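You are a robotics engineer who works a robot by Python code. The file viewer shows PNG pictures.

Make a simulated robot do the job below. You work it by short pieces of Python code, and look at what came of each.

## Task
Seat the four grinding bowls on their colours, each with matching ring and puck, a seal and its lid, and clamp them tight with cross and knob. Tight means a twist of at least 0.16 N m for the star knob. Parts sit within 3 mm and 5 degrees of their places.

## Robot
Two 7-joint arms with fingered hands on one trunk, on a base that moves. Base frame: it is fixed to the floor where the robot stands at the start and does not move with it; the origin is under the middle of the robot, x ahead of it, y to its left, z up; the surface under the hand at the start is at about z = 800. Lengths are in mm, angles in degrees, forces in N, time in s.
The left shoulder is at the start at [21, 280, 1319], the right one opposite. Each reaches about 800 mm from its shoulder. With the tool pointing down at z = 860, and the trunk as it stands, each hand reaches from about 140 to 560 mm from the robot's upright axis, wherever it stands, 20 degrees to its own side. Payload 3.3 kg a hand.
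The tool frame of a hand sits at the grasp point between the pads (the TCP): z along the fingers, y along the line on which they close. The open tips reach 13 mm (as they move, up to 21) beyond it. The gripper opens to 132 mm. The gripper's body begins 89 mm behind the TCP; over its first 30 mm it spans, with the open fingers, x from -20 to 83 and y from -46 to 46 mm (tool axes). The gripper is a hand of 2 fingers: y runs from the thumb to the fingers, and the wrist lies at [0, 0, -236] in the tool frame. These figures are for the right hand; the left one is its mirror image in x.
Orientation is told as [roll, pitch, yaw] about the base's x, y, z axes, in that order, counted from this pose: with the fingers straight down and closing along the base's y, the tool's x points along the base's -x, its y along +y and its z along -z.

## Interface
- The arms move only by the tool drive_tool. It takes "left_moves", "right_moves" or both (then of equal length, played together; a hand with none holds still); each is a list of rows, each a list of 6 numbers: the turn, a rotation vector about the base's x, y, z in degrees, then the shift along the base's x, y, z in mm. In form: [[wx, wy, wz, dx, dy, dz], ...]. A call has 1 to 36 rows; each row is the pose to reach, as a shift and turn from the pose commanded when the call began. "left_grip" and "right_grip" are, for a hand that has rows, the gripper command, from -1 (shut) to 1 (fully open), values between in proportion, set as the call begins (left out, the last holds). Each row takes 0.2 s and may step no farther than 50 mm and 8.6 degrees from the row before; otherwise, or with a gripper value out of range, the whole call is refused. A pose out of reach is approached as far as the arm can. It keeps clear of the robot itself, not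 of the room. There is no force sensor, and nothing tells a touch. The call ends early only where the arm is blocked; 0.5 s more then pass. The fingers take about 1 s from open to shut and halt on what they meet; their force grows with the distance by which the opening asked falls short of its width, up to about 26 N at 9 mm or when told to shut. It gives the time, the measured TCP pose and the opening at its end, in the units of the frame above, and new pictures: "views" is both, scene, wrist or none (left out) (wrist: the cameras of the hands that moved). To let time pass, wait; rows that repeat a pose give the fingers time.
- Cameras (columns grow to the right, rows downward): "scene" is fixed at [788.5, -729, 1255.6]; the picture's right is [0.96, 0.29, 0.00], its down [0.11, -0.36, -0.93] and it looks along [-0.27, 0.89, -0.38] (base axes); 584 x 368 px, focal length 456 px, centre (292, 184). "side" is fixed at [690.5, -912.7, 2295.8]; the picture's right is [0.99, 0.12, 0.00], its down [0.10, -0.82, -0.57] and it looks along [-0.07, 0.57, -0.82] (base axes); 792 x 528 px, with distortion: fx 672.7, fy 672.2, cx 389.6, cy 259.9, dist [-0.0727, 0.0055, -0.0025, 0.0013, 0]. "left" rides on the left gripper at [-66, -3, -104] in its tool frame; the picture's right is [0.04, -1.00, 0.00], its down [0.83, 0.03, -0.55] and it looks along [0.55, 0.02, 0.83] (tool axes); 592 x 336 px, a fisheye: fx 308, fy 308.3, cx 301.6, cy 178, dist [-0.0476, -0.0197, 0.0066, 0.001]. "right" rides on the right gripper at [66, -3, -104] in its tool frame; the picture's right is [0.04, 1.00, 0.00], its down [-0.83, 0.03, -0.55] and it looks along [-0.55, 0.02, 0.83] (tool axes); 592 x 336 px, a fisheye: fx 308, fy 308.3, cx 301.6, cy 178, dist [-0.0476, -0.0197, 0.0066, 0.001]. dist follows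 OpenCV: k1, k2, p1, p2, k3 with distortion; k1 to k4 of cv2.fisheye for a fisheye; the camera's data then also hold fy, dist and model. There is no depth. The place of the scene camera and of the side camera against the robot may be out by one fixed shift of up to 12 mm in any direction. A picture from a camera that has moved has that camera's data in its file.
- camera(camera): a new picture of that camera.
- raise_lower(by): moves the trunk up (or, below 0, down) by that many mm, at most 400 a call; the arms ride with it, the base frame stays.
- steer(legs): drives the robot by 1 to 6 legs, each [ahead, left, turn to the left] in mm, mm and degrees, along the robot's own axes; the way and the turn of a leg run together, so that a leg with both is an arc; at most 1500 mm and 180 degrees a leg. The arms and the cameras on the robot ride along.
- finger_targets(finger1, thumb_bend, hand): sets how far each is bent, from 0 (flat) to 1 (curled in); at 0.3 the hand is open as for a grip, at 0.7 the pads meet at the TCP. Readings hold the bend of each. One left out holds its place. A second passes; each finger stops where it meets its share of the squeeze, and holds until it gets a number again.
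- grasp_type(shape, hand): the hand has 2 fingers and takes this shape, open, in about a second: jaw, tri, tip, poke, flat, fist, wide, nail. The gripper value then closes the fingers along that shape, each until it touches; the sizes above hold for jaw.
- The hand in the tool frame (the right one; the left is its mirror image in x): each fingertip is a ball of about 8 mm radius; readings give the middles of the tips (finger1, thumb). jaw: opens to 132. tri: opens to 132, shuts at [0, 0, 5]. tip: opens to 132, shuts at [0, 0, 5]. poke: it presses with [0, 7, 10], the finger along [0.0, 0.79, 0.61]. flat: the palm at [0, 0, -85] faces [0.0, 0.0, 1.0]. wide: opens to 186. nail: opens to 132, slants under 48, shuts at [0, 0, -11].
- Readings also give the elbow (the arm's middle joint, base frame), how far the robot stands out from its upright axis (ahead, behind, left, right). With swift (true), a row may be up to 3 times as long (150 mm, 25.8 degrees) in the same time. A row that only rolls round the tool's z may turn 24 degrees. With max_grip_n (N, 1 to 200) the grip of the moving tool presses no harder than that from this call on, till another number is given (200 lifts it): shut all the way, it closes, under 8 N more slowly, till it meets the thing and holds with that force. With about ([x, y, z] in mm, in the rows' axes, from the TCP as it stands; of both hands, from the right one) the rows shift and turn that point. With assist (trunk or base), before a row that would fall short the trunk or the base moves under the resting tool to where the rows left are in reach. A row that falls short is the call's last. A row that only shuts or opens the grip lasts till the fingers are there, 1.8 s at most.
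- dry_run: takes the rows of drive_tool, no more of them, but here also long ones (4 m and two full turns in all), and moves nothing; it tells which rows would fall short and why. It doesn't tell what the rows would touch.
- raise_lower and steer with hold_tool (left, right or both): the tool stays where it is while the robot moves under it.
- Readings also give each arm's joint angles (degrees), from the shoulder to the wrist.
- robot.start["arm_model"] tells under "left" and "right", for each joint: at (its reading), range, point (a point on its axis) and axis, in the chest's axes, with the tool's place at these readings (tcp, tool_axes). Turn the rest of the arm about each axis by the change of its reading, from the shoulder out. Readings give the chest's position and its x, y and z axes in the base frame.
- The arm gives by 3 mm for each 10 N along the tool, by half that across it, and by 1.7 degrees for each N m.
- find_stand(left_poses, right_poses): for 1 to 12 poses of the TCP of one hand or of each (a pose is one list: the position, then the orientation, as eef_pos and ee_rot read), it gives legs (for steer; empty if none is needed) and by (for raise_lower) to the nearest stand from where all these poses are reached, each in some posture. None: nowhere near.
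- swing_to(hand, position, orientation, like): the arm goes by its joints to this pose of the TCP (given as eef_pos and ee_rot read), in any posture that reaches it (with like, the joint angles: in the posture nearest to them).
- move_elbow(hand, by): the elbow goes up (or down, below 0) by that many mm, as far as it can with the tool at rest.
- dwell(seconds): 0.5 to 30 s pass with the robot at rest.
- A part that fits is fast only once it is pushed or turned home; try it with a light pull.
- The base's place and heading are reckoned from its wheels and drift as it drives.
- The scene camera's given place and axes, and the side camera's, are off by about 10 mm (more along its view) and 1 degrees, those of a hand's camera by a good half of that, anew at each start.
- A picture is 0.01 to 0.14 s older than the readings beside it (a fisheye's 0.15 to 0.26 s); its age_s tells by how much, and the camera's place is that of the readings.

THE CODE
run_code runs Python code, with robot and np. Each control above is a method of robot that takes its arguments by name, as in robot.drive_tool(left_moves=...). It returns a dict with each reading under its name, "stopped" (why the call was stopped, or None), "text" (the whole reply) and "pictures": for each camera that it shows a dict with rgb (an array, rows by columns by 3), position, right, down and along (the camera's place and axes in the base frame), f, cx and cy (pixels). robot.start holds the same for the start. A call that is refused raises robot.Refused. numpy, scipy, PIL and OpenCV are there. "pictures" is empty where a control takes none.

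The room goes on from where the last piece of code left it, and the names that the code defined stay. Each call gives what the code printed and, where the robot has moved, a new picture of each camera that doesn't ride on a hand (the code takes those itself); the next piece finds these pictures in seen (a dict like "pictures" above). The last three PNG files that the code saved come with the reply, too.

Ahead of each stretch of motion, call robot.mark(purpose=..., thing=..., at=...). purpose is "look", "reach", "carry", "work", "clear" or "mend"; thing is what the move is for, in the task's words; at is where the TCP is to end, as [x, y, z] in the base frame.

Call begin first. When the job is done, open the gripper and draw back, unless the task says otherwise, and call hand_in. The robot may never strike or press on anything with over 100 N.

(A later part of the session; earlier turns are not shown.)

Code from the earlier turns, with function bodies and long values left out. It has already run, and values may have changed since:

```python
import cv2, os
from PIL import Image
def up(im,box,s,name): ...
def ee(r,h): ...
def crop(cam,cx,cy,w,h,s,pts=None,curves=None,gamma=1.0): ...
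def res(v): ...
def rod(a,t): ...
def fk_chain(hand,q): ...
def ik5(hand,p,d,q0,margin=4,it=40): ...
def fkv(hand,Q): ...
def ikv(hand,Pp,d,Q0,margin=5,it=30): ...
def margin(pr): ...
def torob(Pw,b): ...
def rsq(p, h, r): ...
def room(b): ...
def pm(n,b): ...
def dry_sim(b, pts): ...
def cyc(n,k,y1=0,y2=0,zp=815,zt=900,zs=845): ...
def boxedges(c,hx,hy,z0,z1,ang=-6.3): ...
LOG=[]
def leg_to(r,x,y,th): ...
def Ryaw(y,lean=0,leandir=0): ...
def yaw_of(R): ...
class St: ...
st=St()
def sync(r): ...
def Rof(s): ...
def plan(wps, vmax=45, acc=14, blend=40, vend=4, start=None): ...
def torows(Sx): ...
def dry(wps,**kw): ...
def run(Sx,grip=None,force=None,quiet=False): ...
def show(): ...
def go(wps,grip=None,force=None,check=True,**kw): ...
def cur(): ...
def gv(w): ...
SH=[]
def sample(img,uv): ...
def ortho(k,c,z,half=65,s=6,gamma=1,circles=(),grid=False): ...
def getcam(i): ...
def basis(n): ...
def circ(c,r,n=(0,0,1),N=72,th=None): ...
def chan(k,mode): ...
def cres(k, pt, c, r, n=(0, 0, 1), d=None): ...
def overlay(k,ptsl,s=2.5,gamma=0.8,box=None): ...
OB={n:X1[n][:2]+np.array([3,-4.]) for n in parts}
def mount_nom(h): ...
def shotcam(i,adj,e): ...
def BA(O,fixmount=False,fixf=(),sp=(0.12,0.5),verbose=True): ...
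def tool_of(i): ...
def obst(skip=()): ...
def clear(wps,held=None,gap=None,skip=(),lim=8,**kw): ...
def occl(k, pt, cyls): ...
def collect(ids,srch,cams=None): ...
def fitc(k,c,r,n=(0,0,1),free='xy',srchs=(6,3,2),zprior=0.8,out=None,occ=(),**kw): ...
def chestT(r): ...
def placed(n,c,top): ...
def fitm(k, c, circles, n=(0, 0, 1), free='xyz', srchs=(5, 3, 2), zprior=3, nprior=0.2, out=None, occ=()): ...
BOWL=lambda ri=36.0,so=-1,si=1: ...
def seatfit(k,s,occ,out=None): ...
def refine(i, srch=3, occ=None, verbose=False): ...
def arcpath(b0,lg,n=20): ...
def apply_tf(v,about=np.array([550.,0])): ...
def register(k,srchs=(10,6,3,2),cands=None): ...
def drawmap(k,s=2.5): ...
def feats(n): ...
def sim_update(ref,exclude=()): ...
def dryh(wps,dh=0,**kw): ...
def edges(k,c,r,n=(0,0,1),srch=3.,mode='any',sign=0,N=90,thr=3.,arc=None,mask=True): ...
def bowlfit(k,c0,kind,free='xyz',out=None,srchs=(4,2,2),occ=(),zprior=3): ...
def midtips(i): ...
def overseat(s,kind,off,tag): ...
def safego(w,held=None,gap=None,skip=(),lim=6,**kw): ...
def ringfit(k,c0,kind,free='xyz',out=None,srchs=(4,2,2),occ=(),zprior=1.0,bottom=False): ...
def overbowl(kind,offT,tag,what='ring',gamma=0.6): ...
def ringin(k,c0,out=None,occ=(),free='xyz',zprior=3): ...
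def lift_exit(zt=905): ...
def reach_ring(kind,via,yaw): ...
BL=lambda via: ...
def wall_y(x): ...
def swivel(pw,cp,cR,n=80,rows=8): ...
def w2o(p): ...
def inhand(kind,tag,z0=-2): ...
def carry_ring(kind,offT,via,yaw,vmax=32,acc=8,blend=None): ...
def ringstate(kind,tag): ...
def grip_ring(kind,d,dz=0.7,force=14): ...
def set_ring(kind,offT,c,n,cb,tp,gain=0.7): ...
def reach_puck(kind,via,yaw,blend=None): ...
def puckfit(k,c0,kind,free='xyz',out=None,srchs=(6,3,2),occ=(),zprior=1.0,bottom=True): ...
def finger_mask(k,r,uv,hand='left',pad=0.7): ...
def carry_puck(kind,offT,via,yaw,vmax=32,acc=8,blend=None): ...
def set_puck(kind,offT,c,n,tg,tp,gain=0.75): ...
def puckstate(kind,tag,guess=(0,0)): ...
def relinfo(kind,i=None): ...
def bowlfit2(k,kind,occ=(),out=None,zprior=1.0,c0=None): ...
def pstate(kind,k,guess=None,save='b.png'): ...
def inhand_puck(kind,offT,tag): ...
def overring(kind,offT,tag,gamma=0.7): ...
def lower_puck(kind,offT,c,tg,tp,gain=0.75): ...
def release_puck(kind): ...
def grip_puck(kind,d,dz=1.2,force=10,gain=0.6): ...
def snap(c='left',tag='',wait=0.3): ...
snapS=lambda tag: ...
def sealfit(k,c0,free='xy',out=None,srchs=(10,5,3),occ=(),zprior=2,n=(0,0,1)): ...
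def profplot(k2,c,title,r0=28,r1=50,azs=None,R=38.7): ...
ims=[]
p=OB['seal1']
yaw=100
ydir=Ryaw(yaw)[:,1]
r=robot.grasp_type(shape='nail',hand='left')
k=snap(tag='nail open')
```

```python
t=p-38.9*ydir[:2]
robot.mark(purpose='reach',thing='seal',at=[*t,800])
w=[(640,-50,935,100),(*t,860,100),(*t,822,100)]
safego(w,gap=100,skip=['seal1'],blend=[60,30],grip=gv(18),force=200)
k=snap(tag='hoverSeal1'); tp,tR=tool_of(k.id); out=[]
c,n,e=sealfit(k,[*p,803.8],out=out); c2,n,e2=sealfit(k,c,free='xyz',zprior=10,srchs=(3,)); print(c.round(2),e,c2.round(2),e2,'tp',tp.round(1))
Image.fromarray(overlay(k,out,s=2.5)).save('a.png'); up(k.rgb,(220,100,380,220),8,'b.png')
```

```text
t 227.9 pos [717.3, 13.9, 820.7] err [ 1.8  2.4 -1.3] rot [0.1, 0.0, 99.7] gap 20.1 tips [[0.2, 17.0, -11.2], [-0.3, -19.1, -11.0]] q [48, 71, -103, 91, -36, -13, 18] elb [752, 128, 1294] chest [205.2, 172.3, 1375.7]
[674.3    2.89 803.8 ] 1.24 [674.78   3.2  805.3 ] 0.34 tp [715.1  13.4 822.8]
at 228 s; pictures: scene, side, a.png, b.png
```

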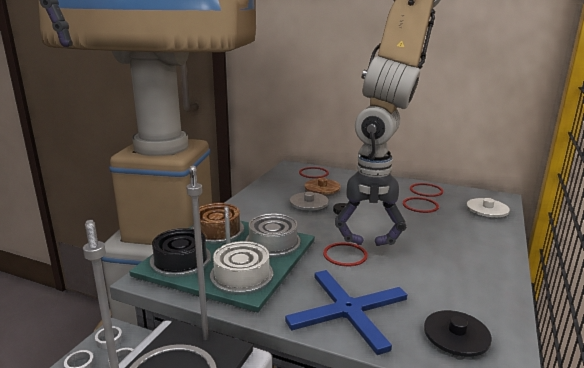

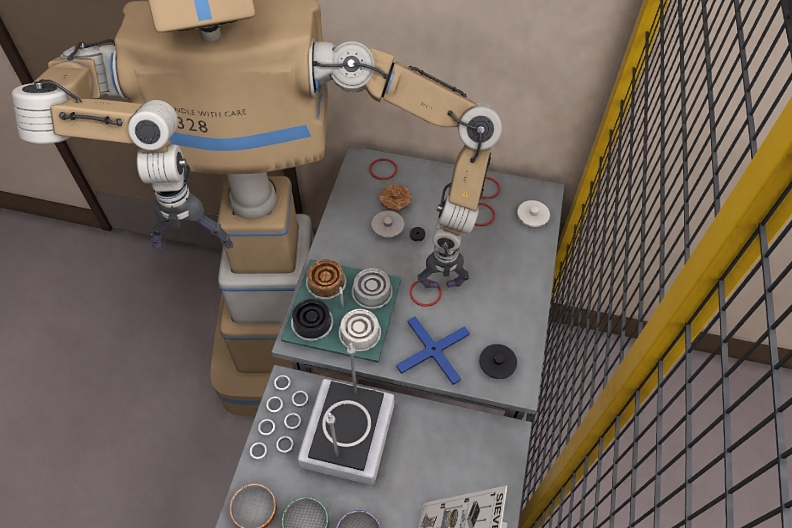

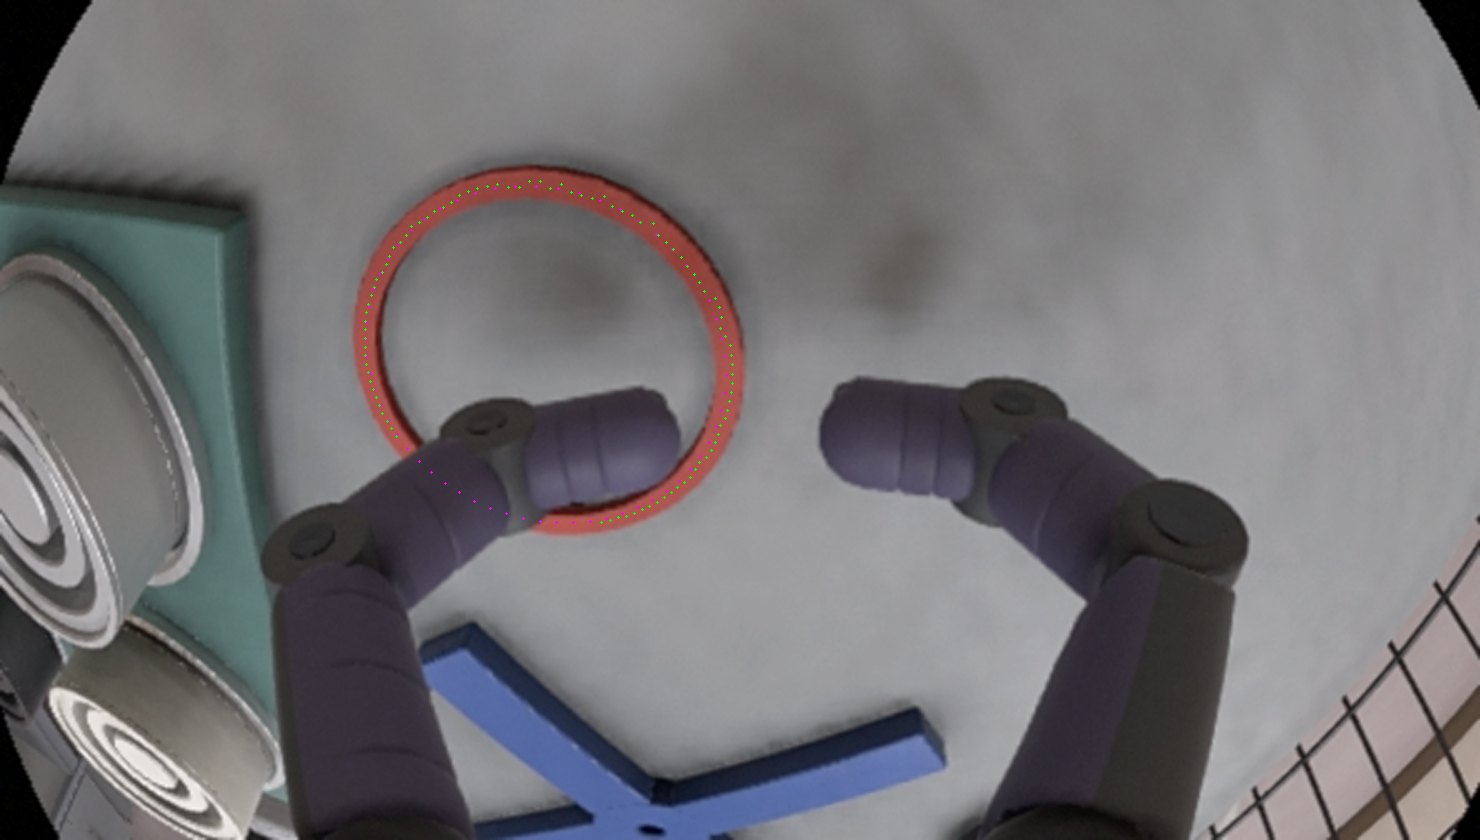

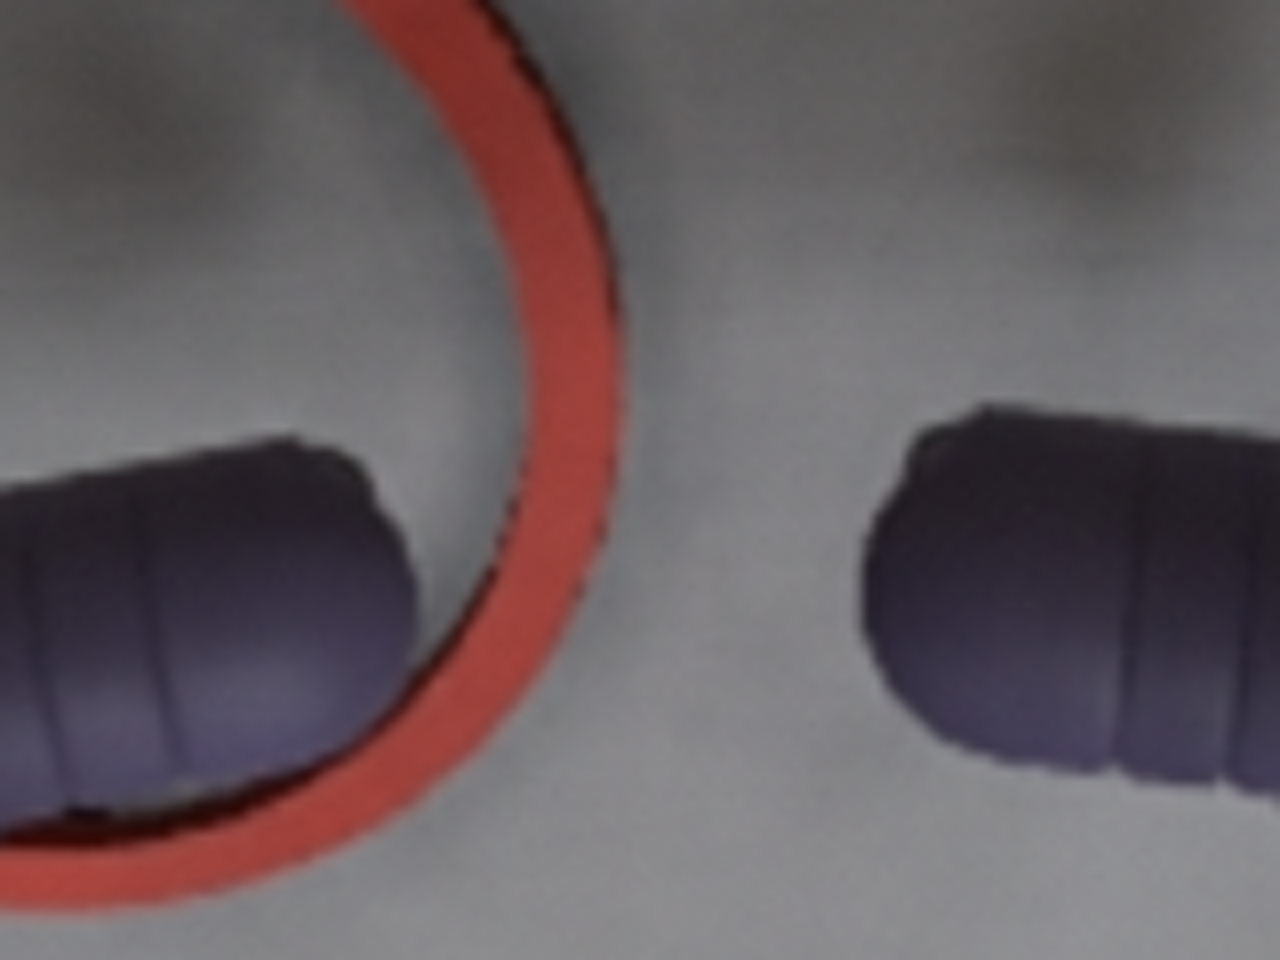

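```python
def sealfit(k,c0,free='xy',out=None,srchs=(10,5,3),occ=(),zprior=2,n=(0,0,1),nprior=0.2):
    c,nn,e=fitm(k,c0,[(38.9,0,dict(mode='red',N=120))],n=n,free=free,srchs=srchs,out=None,occ=occ,zprior=zprior,nprior=nprior)
    return fitm(k,c,[(41.8,0,dict(mode='rg',sign=-1,N=120,thr=3)),(36.0,0,dict(mode='rg',sign=1,N=120,thr=3))],n=nn,free=free,srchs=(2,1.5),out=out,occ=occ,zprior=zprior,nprior=nprior)
out=[]; print(sealfit(k,[*p,803.8],free='xyz',zprior=10,out=out)); 
Image.fromarray(overlay(k,out,s=5,box=(120,50,340,230))).save('b.png')
t=st.p[:2]+0.7*np.array([-3.1,-3.7])
go([(*t,806,100),(*t,798.3,100)],vmax=8,acc=4,vend=2)
k=snap(tag='atSeal1'); tp,tR=tool_of(k.id); out=[]
c,n,e=sealfit(k,[*p,803.8],free='xyz',zprior=10,out=out); print(c.round(2),e,'seal in tool',(tR.T@(c-tp)).round(2))
Image.fromarray(overlay(k,out,s=5,box=(110,50,380,260))).save('a.png')
```

```text
(array([674.79253636,   3.51480466, 804.89466539]), array([0., 0., 1.]), 0.23)
t 229.2 pos [713.2, 9.4, 801.5] err [-0.1  0.5  3.2] rot [0.1, 0.0, 99.7] gap 18.4 tips [[0.2, 17.0, -11.2], [0.5, -16.9, -11.1]] q [46, 67, -104, 86, -34, -12, 18] elb [748, 120, 1275] chest [205.2, 172.2, 1375.6]
[675.62   4.32 802.33] 0.25 seal in tool [-0.11 37.45 -1.61]
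at 229 s; pictures: scene, side, b.png, a.png
```

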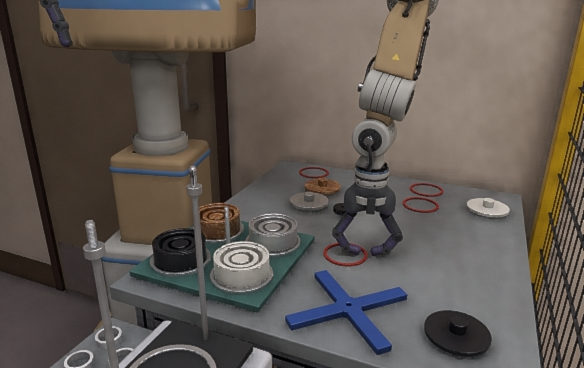

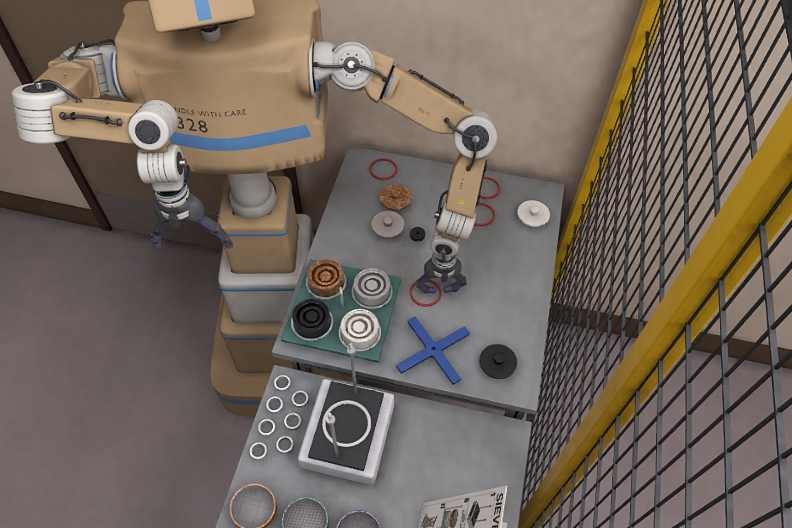

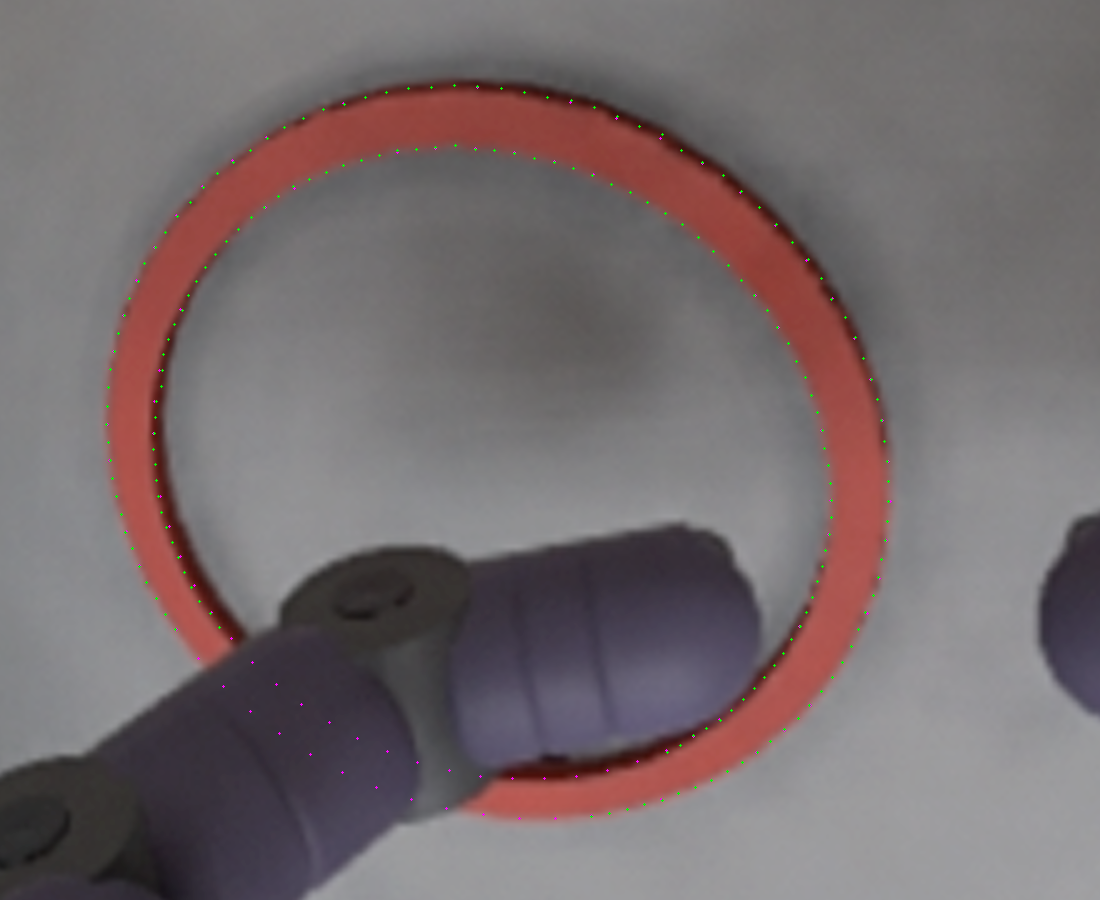

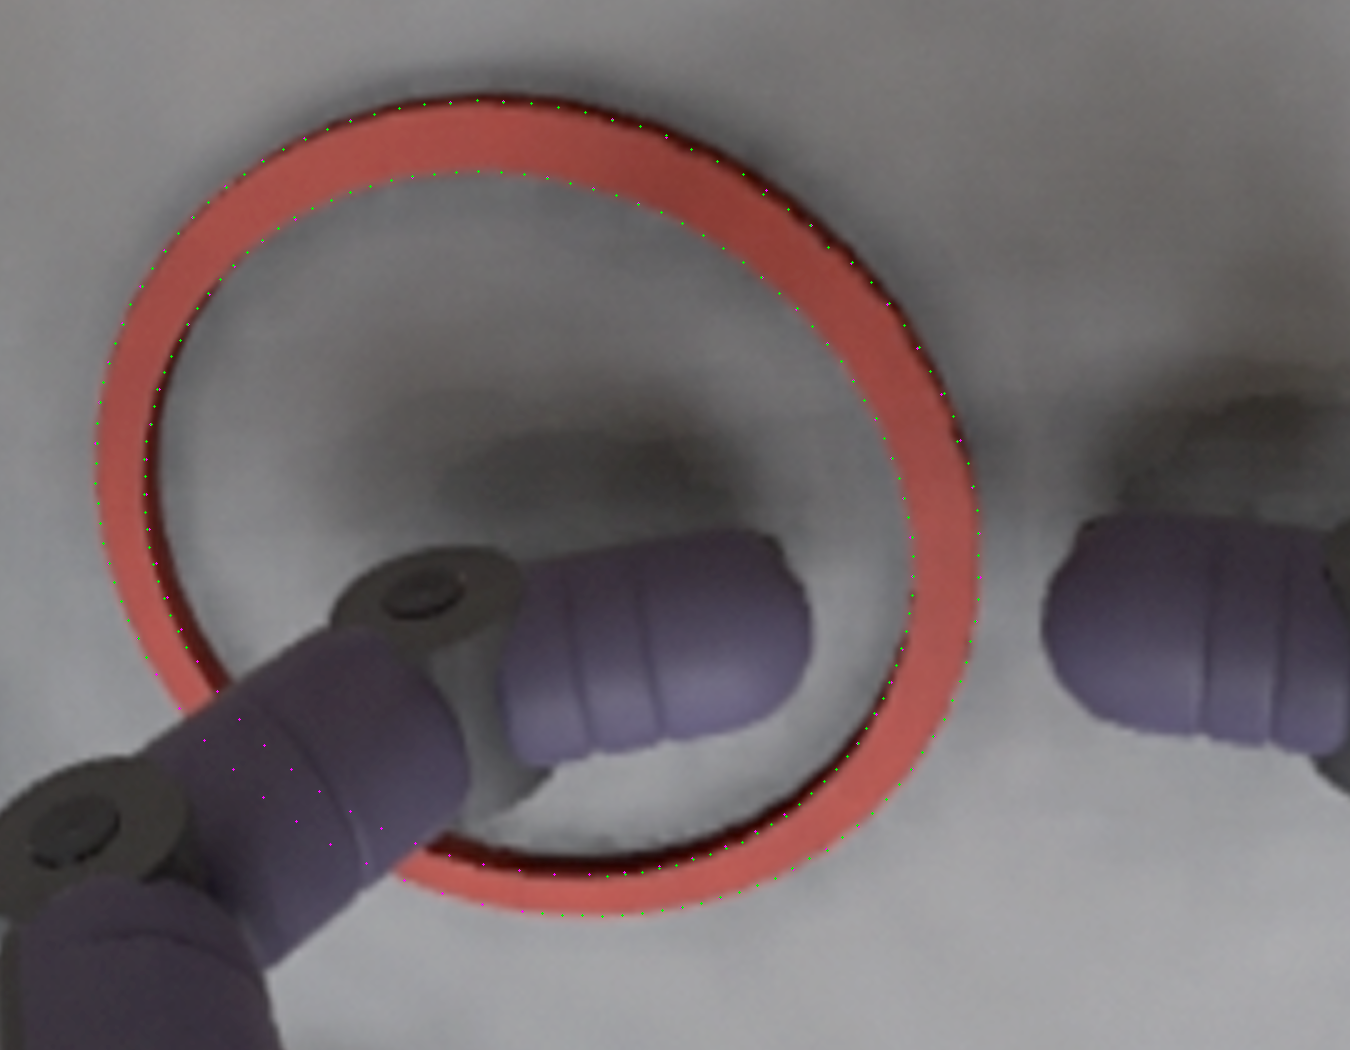

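```python
run([cur()+[0,0,2.4,0,0,0]],quiet=True)
run([cur()],grip=-1,force=5)
k=snap(tag='gripSeal1',wait=0.1); tp,tR=tool_of(k.id); out=[]
c,n,e=sealfit(k,c,free='xyzn',zprior=10,out=out); print(c.round(2),n.round(3),e,'seal in tool',(tR.T@(c-tp)).round(2))
Image.fromarray(overlay(k,out,s=5,box=(110,50,380,260))).save('a.png')
robot.mark(purpose='carry',thing='seal',at=[*st.p[:2],825])
run([cur()+[0,0,z_,0,0,0] for z_ in (4,11,19,24)])
k=snap(tag='liftSeal1'); tp,tR=tool_of(k.id); out=[]
c,n,e=sealfit(k,tp+tR@np.array([0,38.5,-1.6]),free='xyzn',zprior=10,out=out); print(c.round(2),n.round(3),e,'seal in tool',(tR.T@(c-tp)).round(2))
Image.fromarray(overlay(k,out,s=5,box=(110,50,380,260))).save('b.png')
```

```text
t 231.0 pos [713.5, 8.5, 802.2] err [ 0.2 -0.4  1.5] rot [0.1, 0.0, 99.7] gap 0.1 tips [[-0.3, 6.3, -11.5], [0.2, -8.2, -10.7]] q [46, 67, -104, 86, -34, -12, 18] elb [749, 119, 1276] chest [205.2, 172.3, 1375.7]
[675.9    3.27 804.37] [0.003 0.001 1.   ] 0.23 seal in tool [-0.83 37.59 -2.85]
t 232.2 pos [714.1, 8.8, 826.4] err [ 0.8 -0.1  1.7] rot [0.0, 0.1, 99.7] gap 0.1 tips [[-0.1, 5.1, -11.0], [-0.5, -6.7, -10.3]] q [48, 71, -102, 91, -38, -14, 19] elb [752, 129, 1292] chest [205.2, 172.4, 1375.7]
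[676.04   4.34 808.03] [-0.    0.01  1.  ] 0.19 seal in tool [-1.9  37.52 18.38]
at 232 s; pictures: scene, side, a.png, b.png
```

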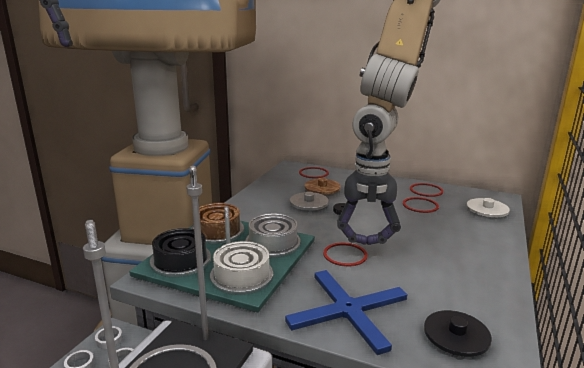

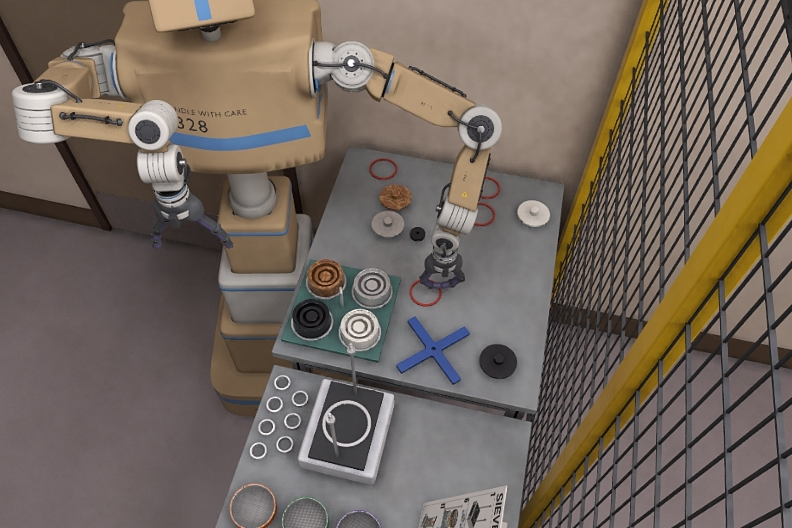

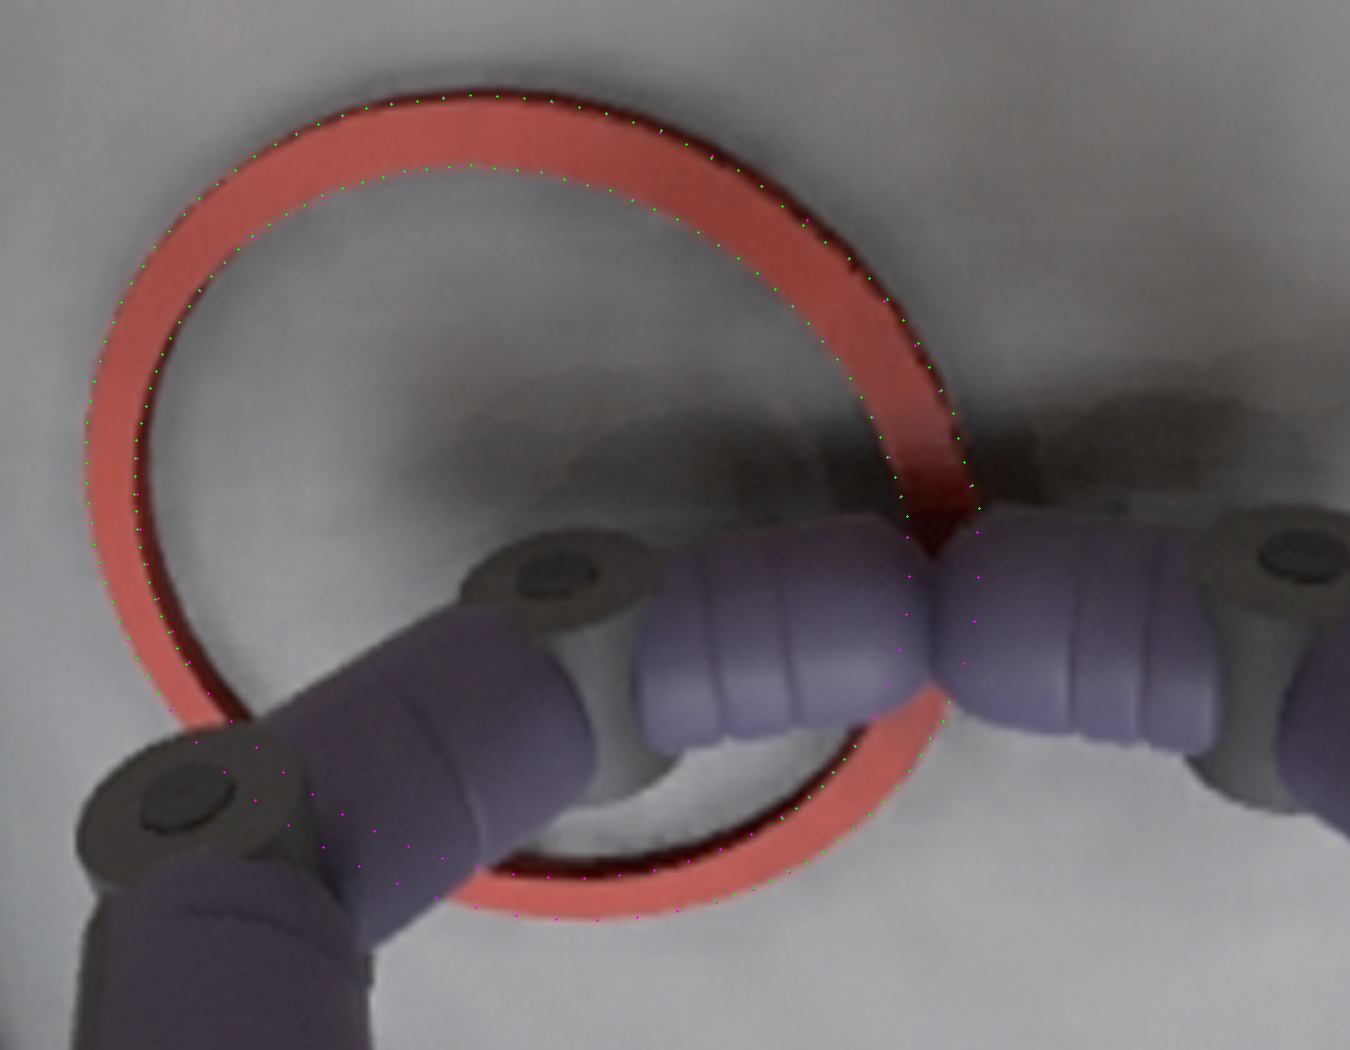

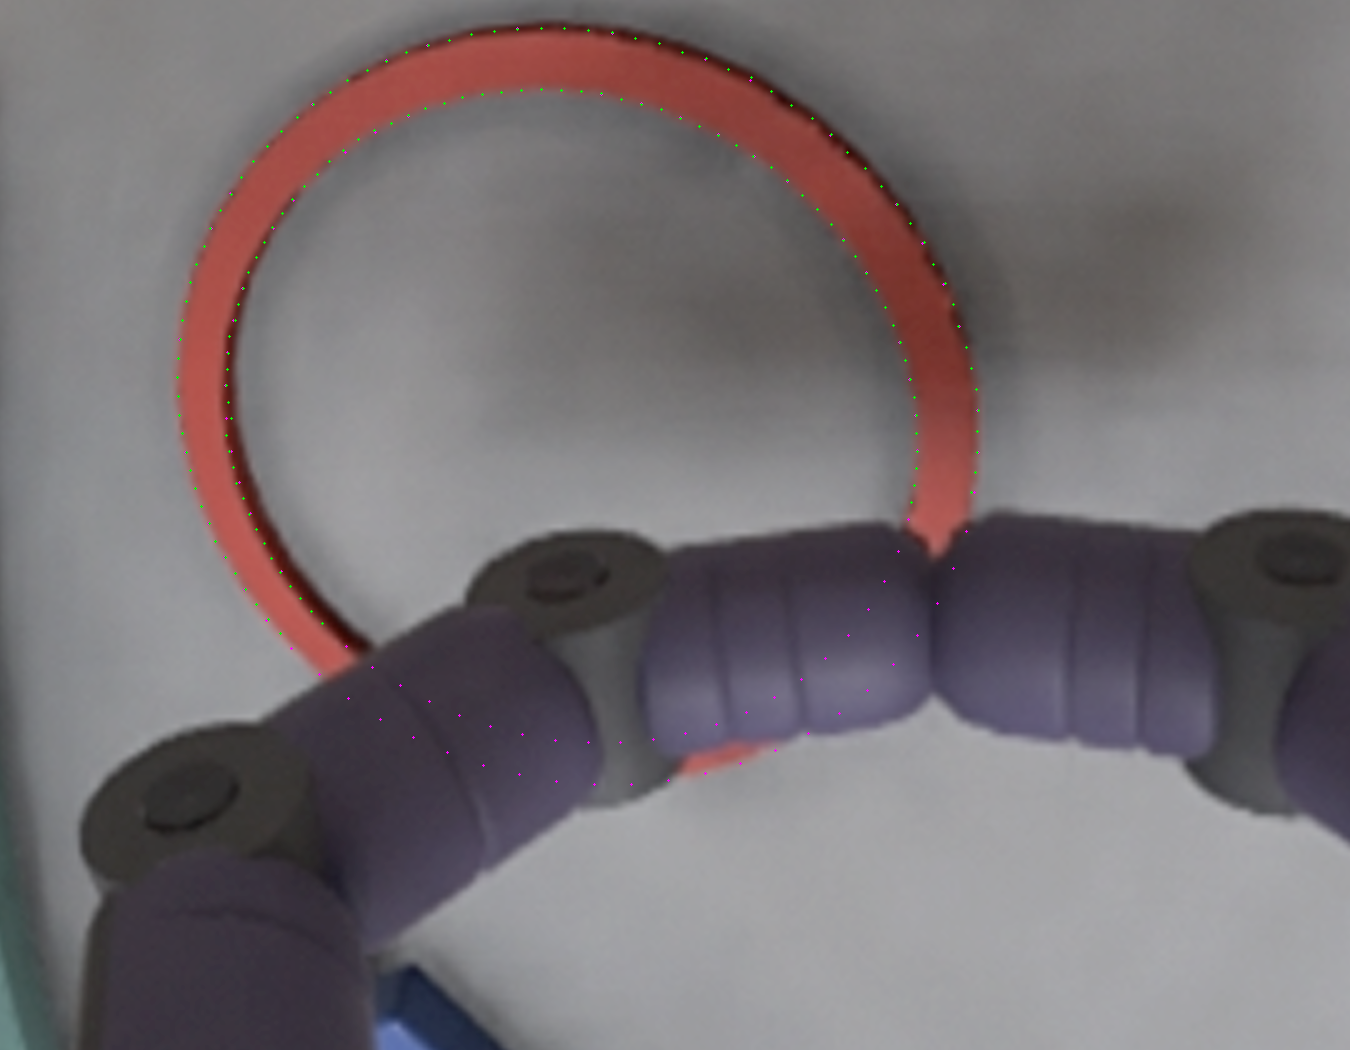

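```python
c,n,e=sealfit(k,[676,4,805],free='xyz',zprior=10); print((tR.T@(c-tp)).round(2),e)
robot.mark(purpose='mend',thing='seal',at=[*st.p[:2],800])
t=st.p[:2]+[0.6,0.3]
go([(*t,807,100),(*t,800.0,100)],vmax=9,acc=5,vend=2,grip=gv(13),force=200)
run([cur()],grip=-1,force=24)
k=snap(tag='gripSeal1',wait=0.4); tp,tR=tool_of(k.id); out=[]
c,n,e=sealfit(k,tp+tR@np.array([0,38,-2.5]),free='xyzn',zprior=10,out=out); print(c.round(2),n.round(3),e,'seal in tool',(tR.T@(c-tp)).round(2))
Image.fromarray(overlay(k,out,s=5,box=(110,50,380,260))).save('a.png'); up(k.rgb,(260,125,340,200),12,'b.png')
```

```text
[-1.96 37.47 18.32] 0.19
t 233.5 pos [715.1, 6.7, 801.5] err [ 1.2 -2.5  1.5] rot [0.1, 0.0, 99.7] gap 11.5 tips [[-0.1, 14.1, -11.0], [0.1, -15.2, -11.1]] q [46, 67, -103, 85, -34, -12, 17] elb [749, 118, 1277] chest [205.2, 172.3, 1375.7]
t 234.6 pos [714.8, 8.1, 801.5] err [ 0.9 -1.1  1.5] rot [0.1, 0.0, 99.7] gap 0.1 tips [[0.2, 5.7, -11.5], [-0.7, -5.6, -11.6]] q [46, 67, -103, 85, -34, -12, 17] elb [747, 118, 1278] chest [205.2, 172.3, 1375.7]
[676.72   3.87 806.24] [0.    0.004 1.   ] 0.24 seal in tool [-2.57 38.58 -3.43]
at 235 s; pictures: scene, side, a.png, b.png
```

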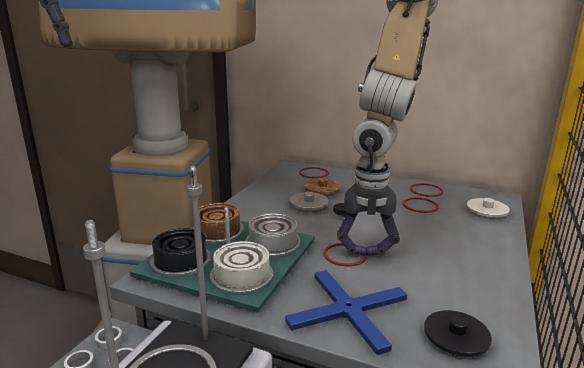

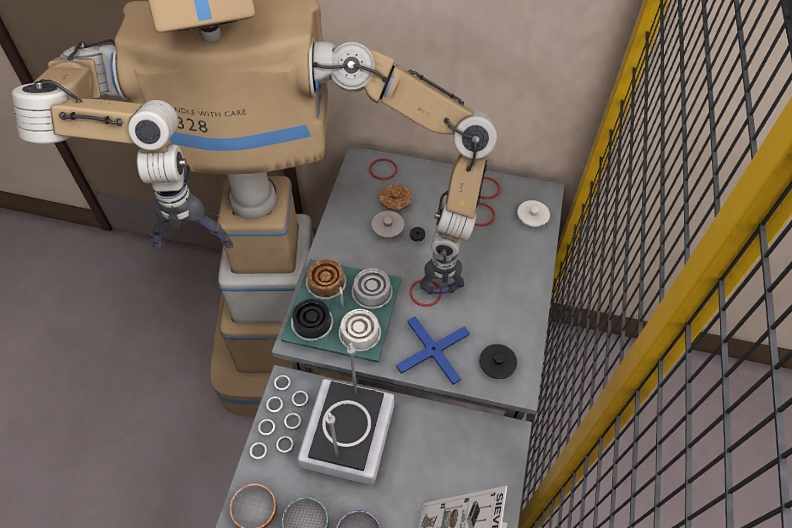

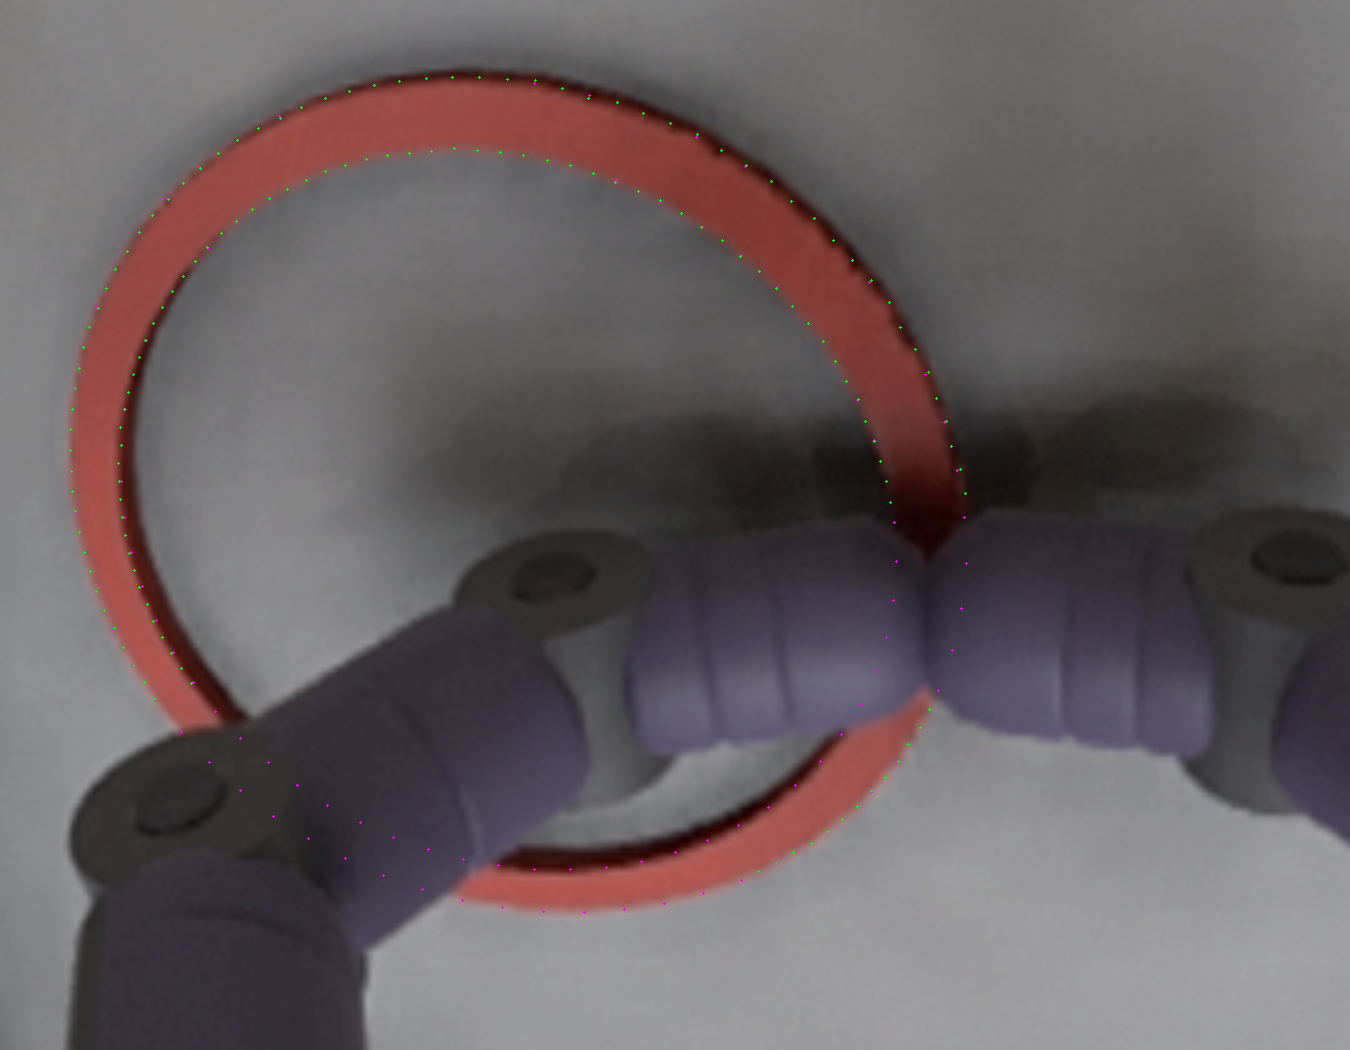

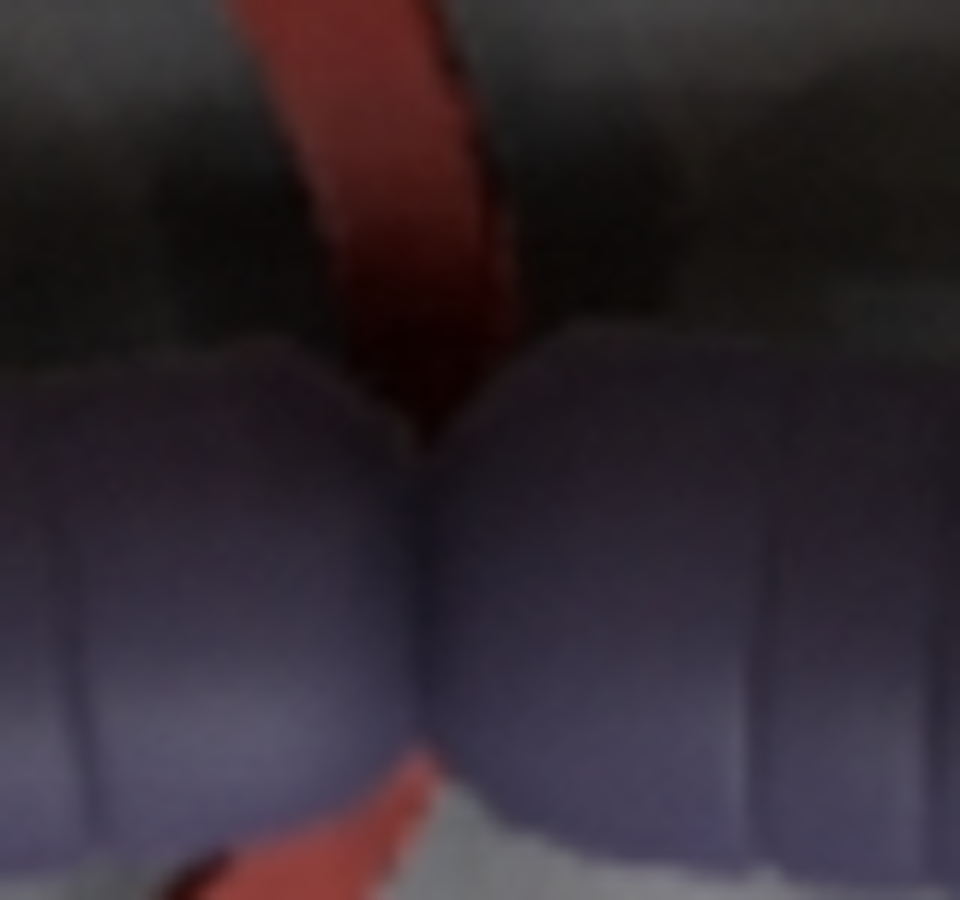

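```python
robot.mark(purpose='carry',thing='seal',at=[*st.p[:2],812])
run([cur()+[0,0,z_,0,0,0] for z_ in (2.5,6,10,13)])
k=snap(tag='liftSeal1'); tp,tR=tool_of(k.id); out=[]
c,n,e=sealfit(k,tp+tR@np.array([-2,38.5,2]),free='xyzn',zprior=10,out=out); print(c.round(2),n.round(3),e,'seal in tool',(tR.T@(c-tp)).round(2))
Image.fromarray(overlay(k,out,s=5,box=(110,50,380,260))).save('a.png')
```

```text
t 235.7 pos [714.0, 7.8, 814.4] err [ 0.1 -1.4  1.4] rot [0.0, 0.1, 99.7] gap 0.1 tips [[0.2, 5.7, -11.5], [-0.5, -4.5, -13.0]] q [47, 69, -102, 89, -36, -13, 18] elb [751, 124, 1285] chest [205.1, 172.3, 1375.7]
[674.68   3.74 808.34] [-0.007  0.015  1.   ] 0.28 seal in tool [-2.29 38.18  6.82]
at 236 s; pictures: scene, side, a.png
```

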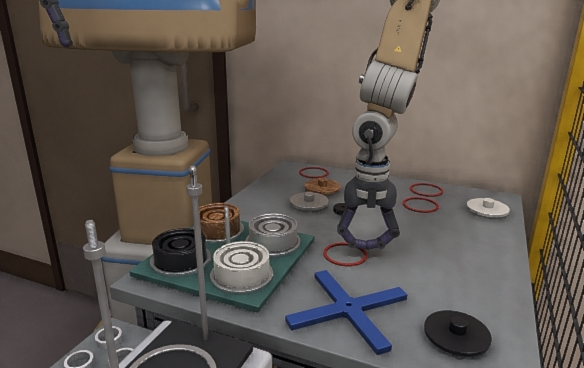

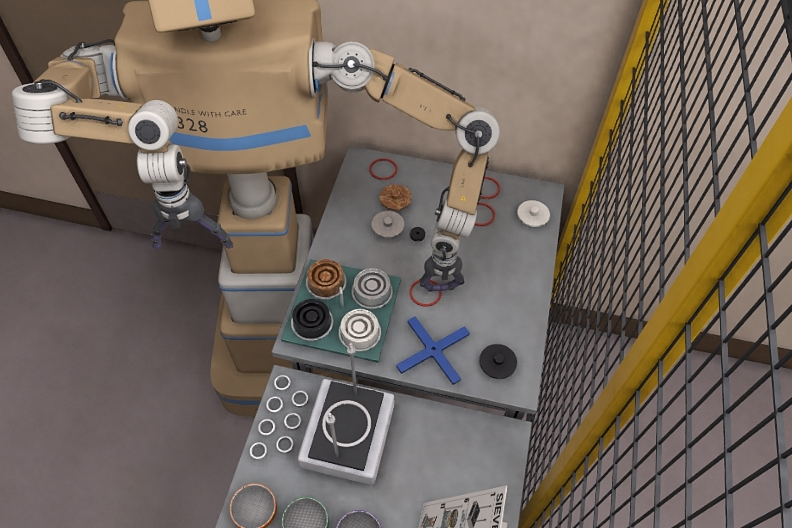

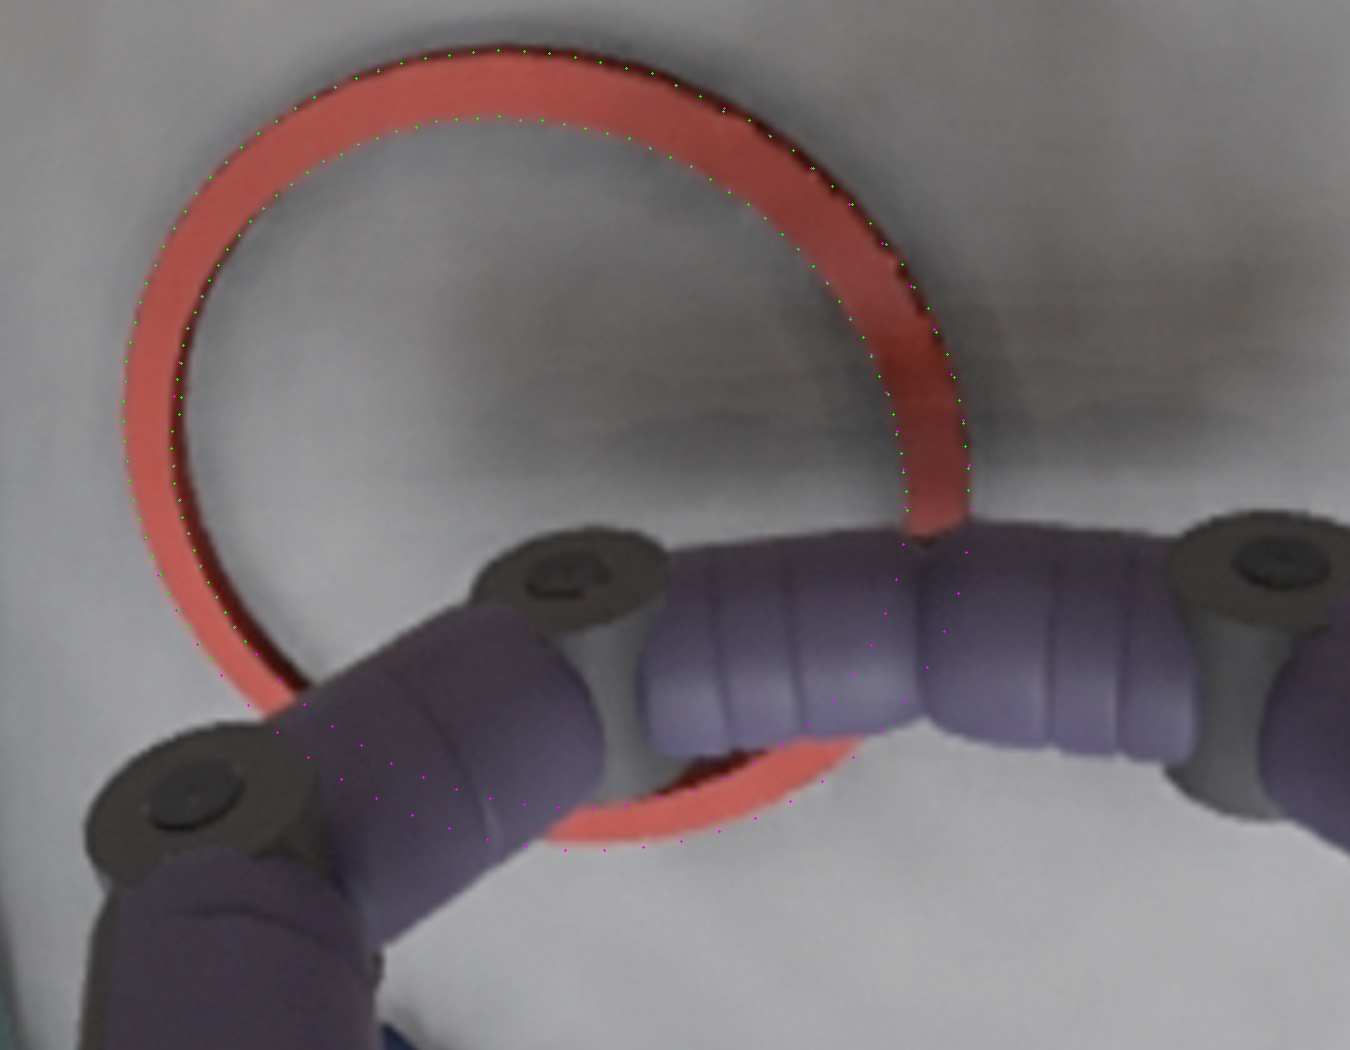

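```python
c,n,e=sealfit(k,[675.5,3.7,805],free='xyz',zprior=1); print(c.round(2),e,(tR.T@(c-tp)).round(2))
t=st.p[:2]+(c-tp)[:2]
robot.mark(purpose='mend',thing='seal',at=[*t,818])
S_=plan([(st.p[0]-5,st.p[1]-1,832,100),(*t,834,100)],vmax=14,acc=7,blend=10)
run(S_[:2],quiet=True); run(S_[2:],grip=gv(72))
k=snap(tag='hoverSeal1b'); tp,tR=tool_of(k.id); out=[]
c,n,e=sealfit(k,c,free='xyz',zprior=10,out=out); print(c.round(2),e,'seal in tool',(tR.T@(c-tp)).round(2))
Image.fromarray(overlay(k,out,s=4.5,box=(130,50,470,260))).save('a.png')
```

```text
[674.65   3.75 808.  ] 0.27 [-2.3  38.2   7.16]
t 237.6 pos [674.9, 5.6, 835.9] err [-1.   0.6  1.9] rot [0.0, 0.1, 99.7] gap 71.4 tips [[-0.6, 44.5, 5.7], [0.3, -43.2, 3.7]] q [52, 70, -105, 100, -41, -20, 26] elb [755, 117, 1292] chest [203.2, 170.7, 1374.6]
[675.08   3.89 805.05] 0.22 seal in tool [ 0.79  0.27 30.8 ]
at 238 s; pictures: scene, side, a.png
```

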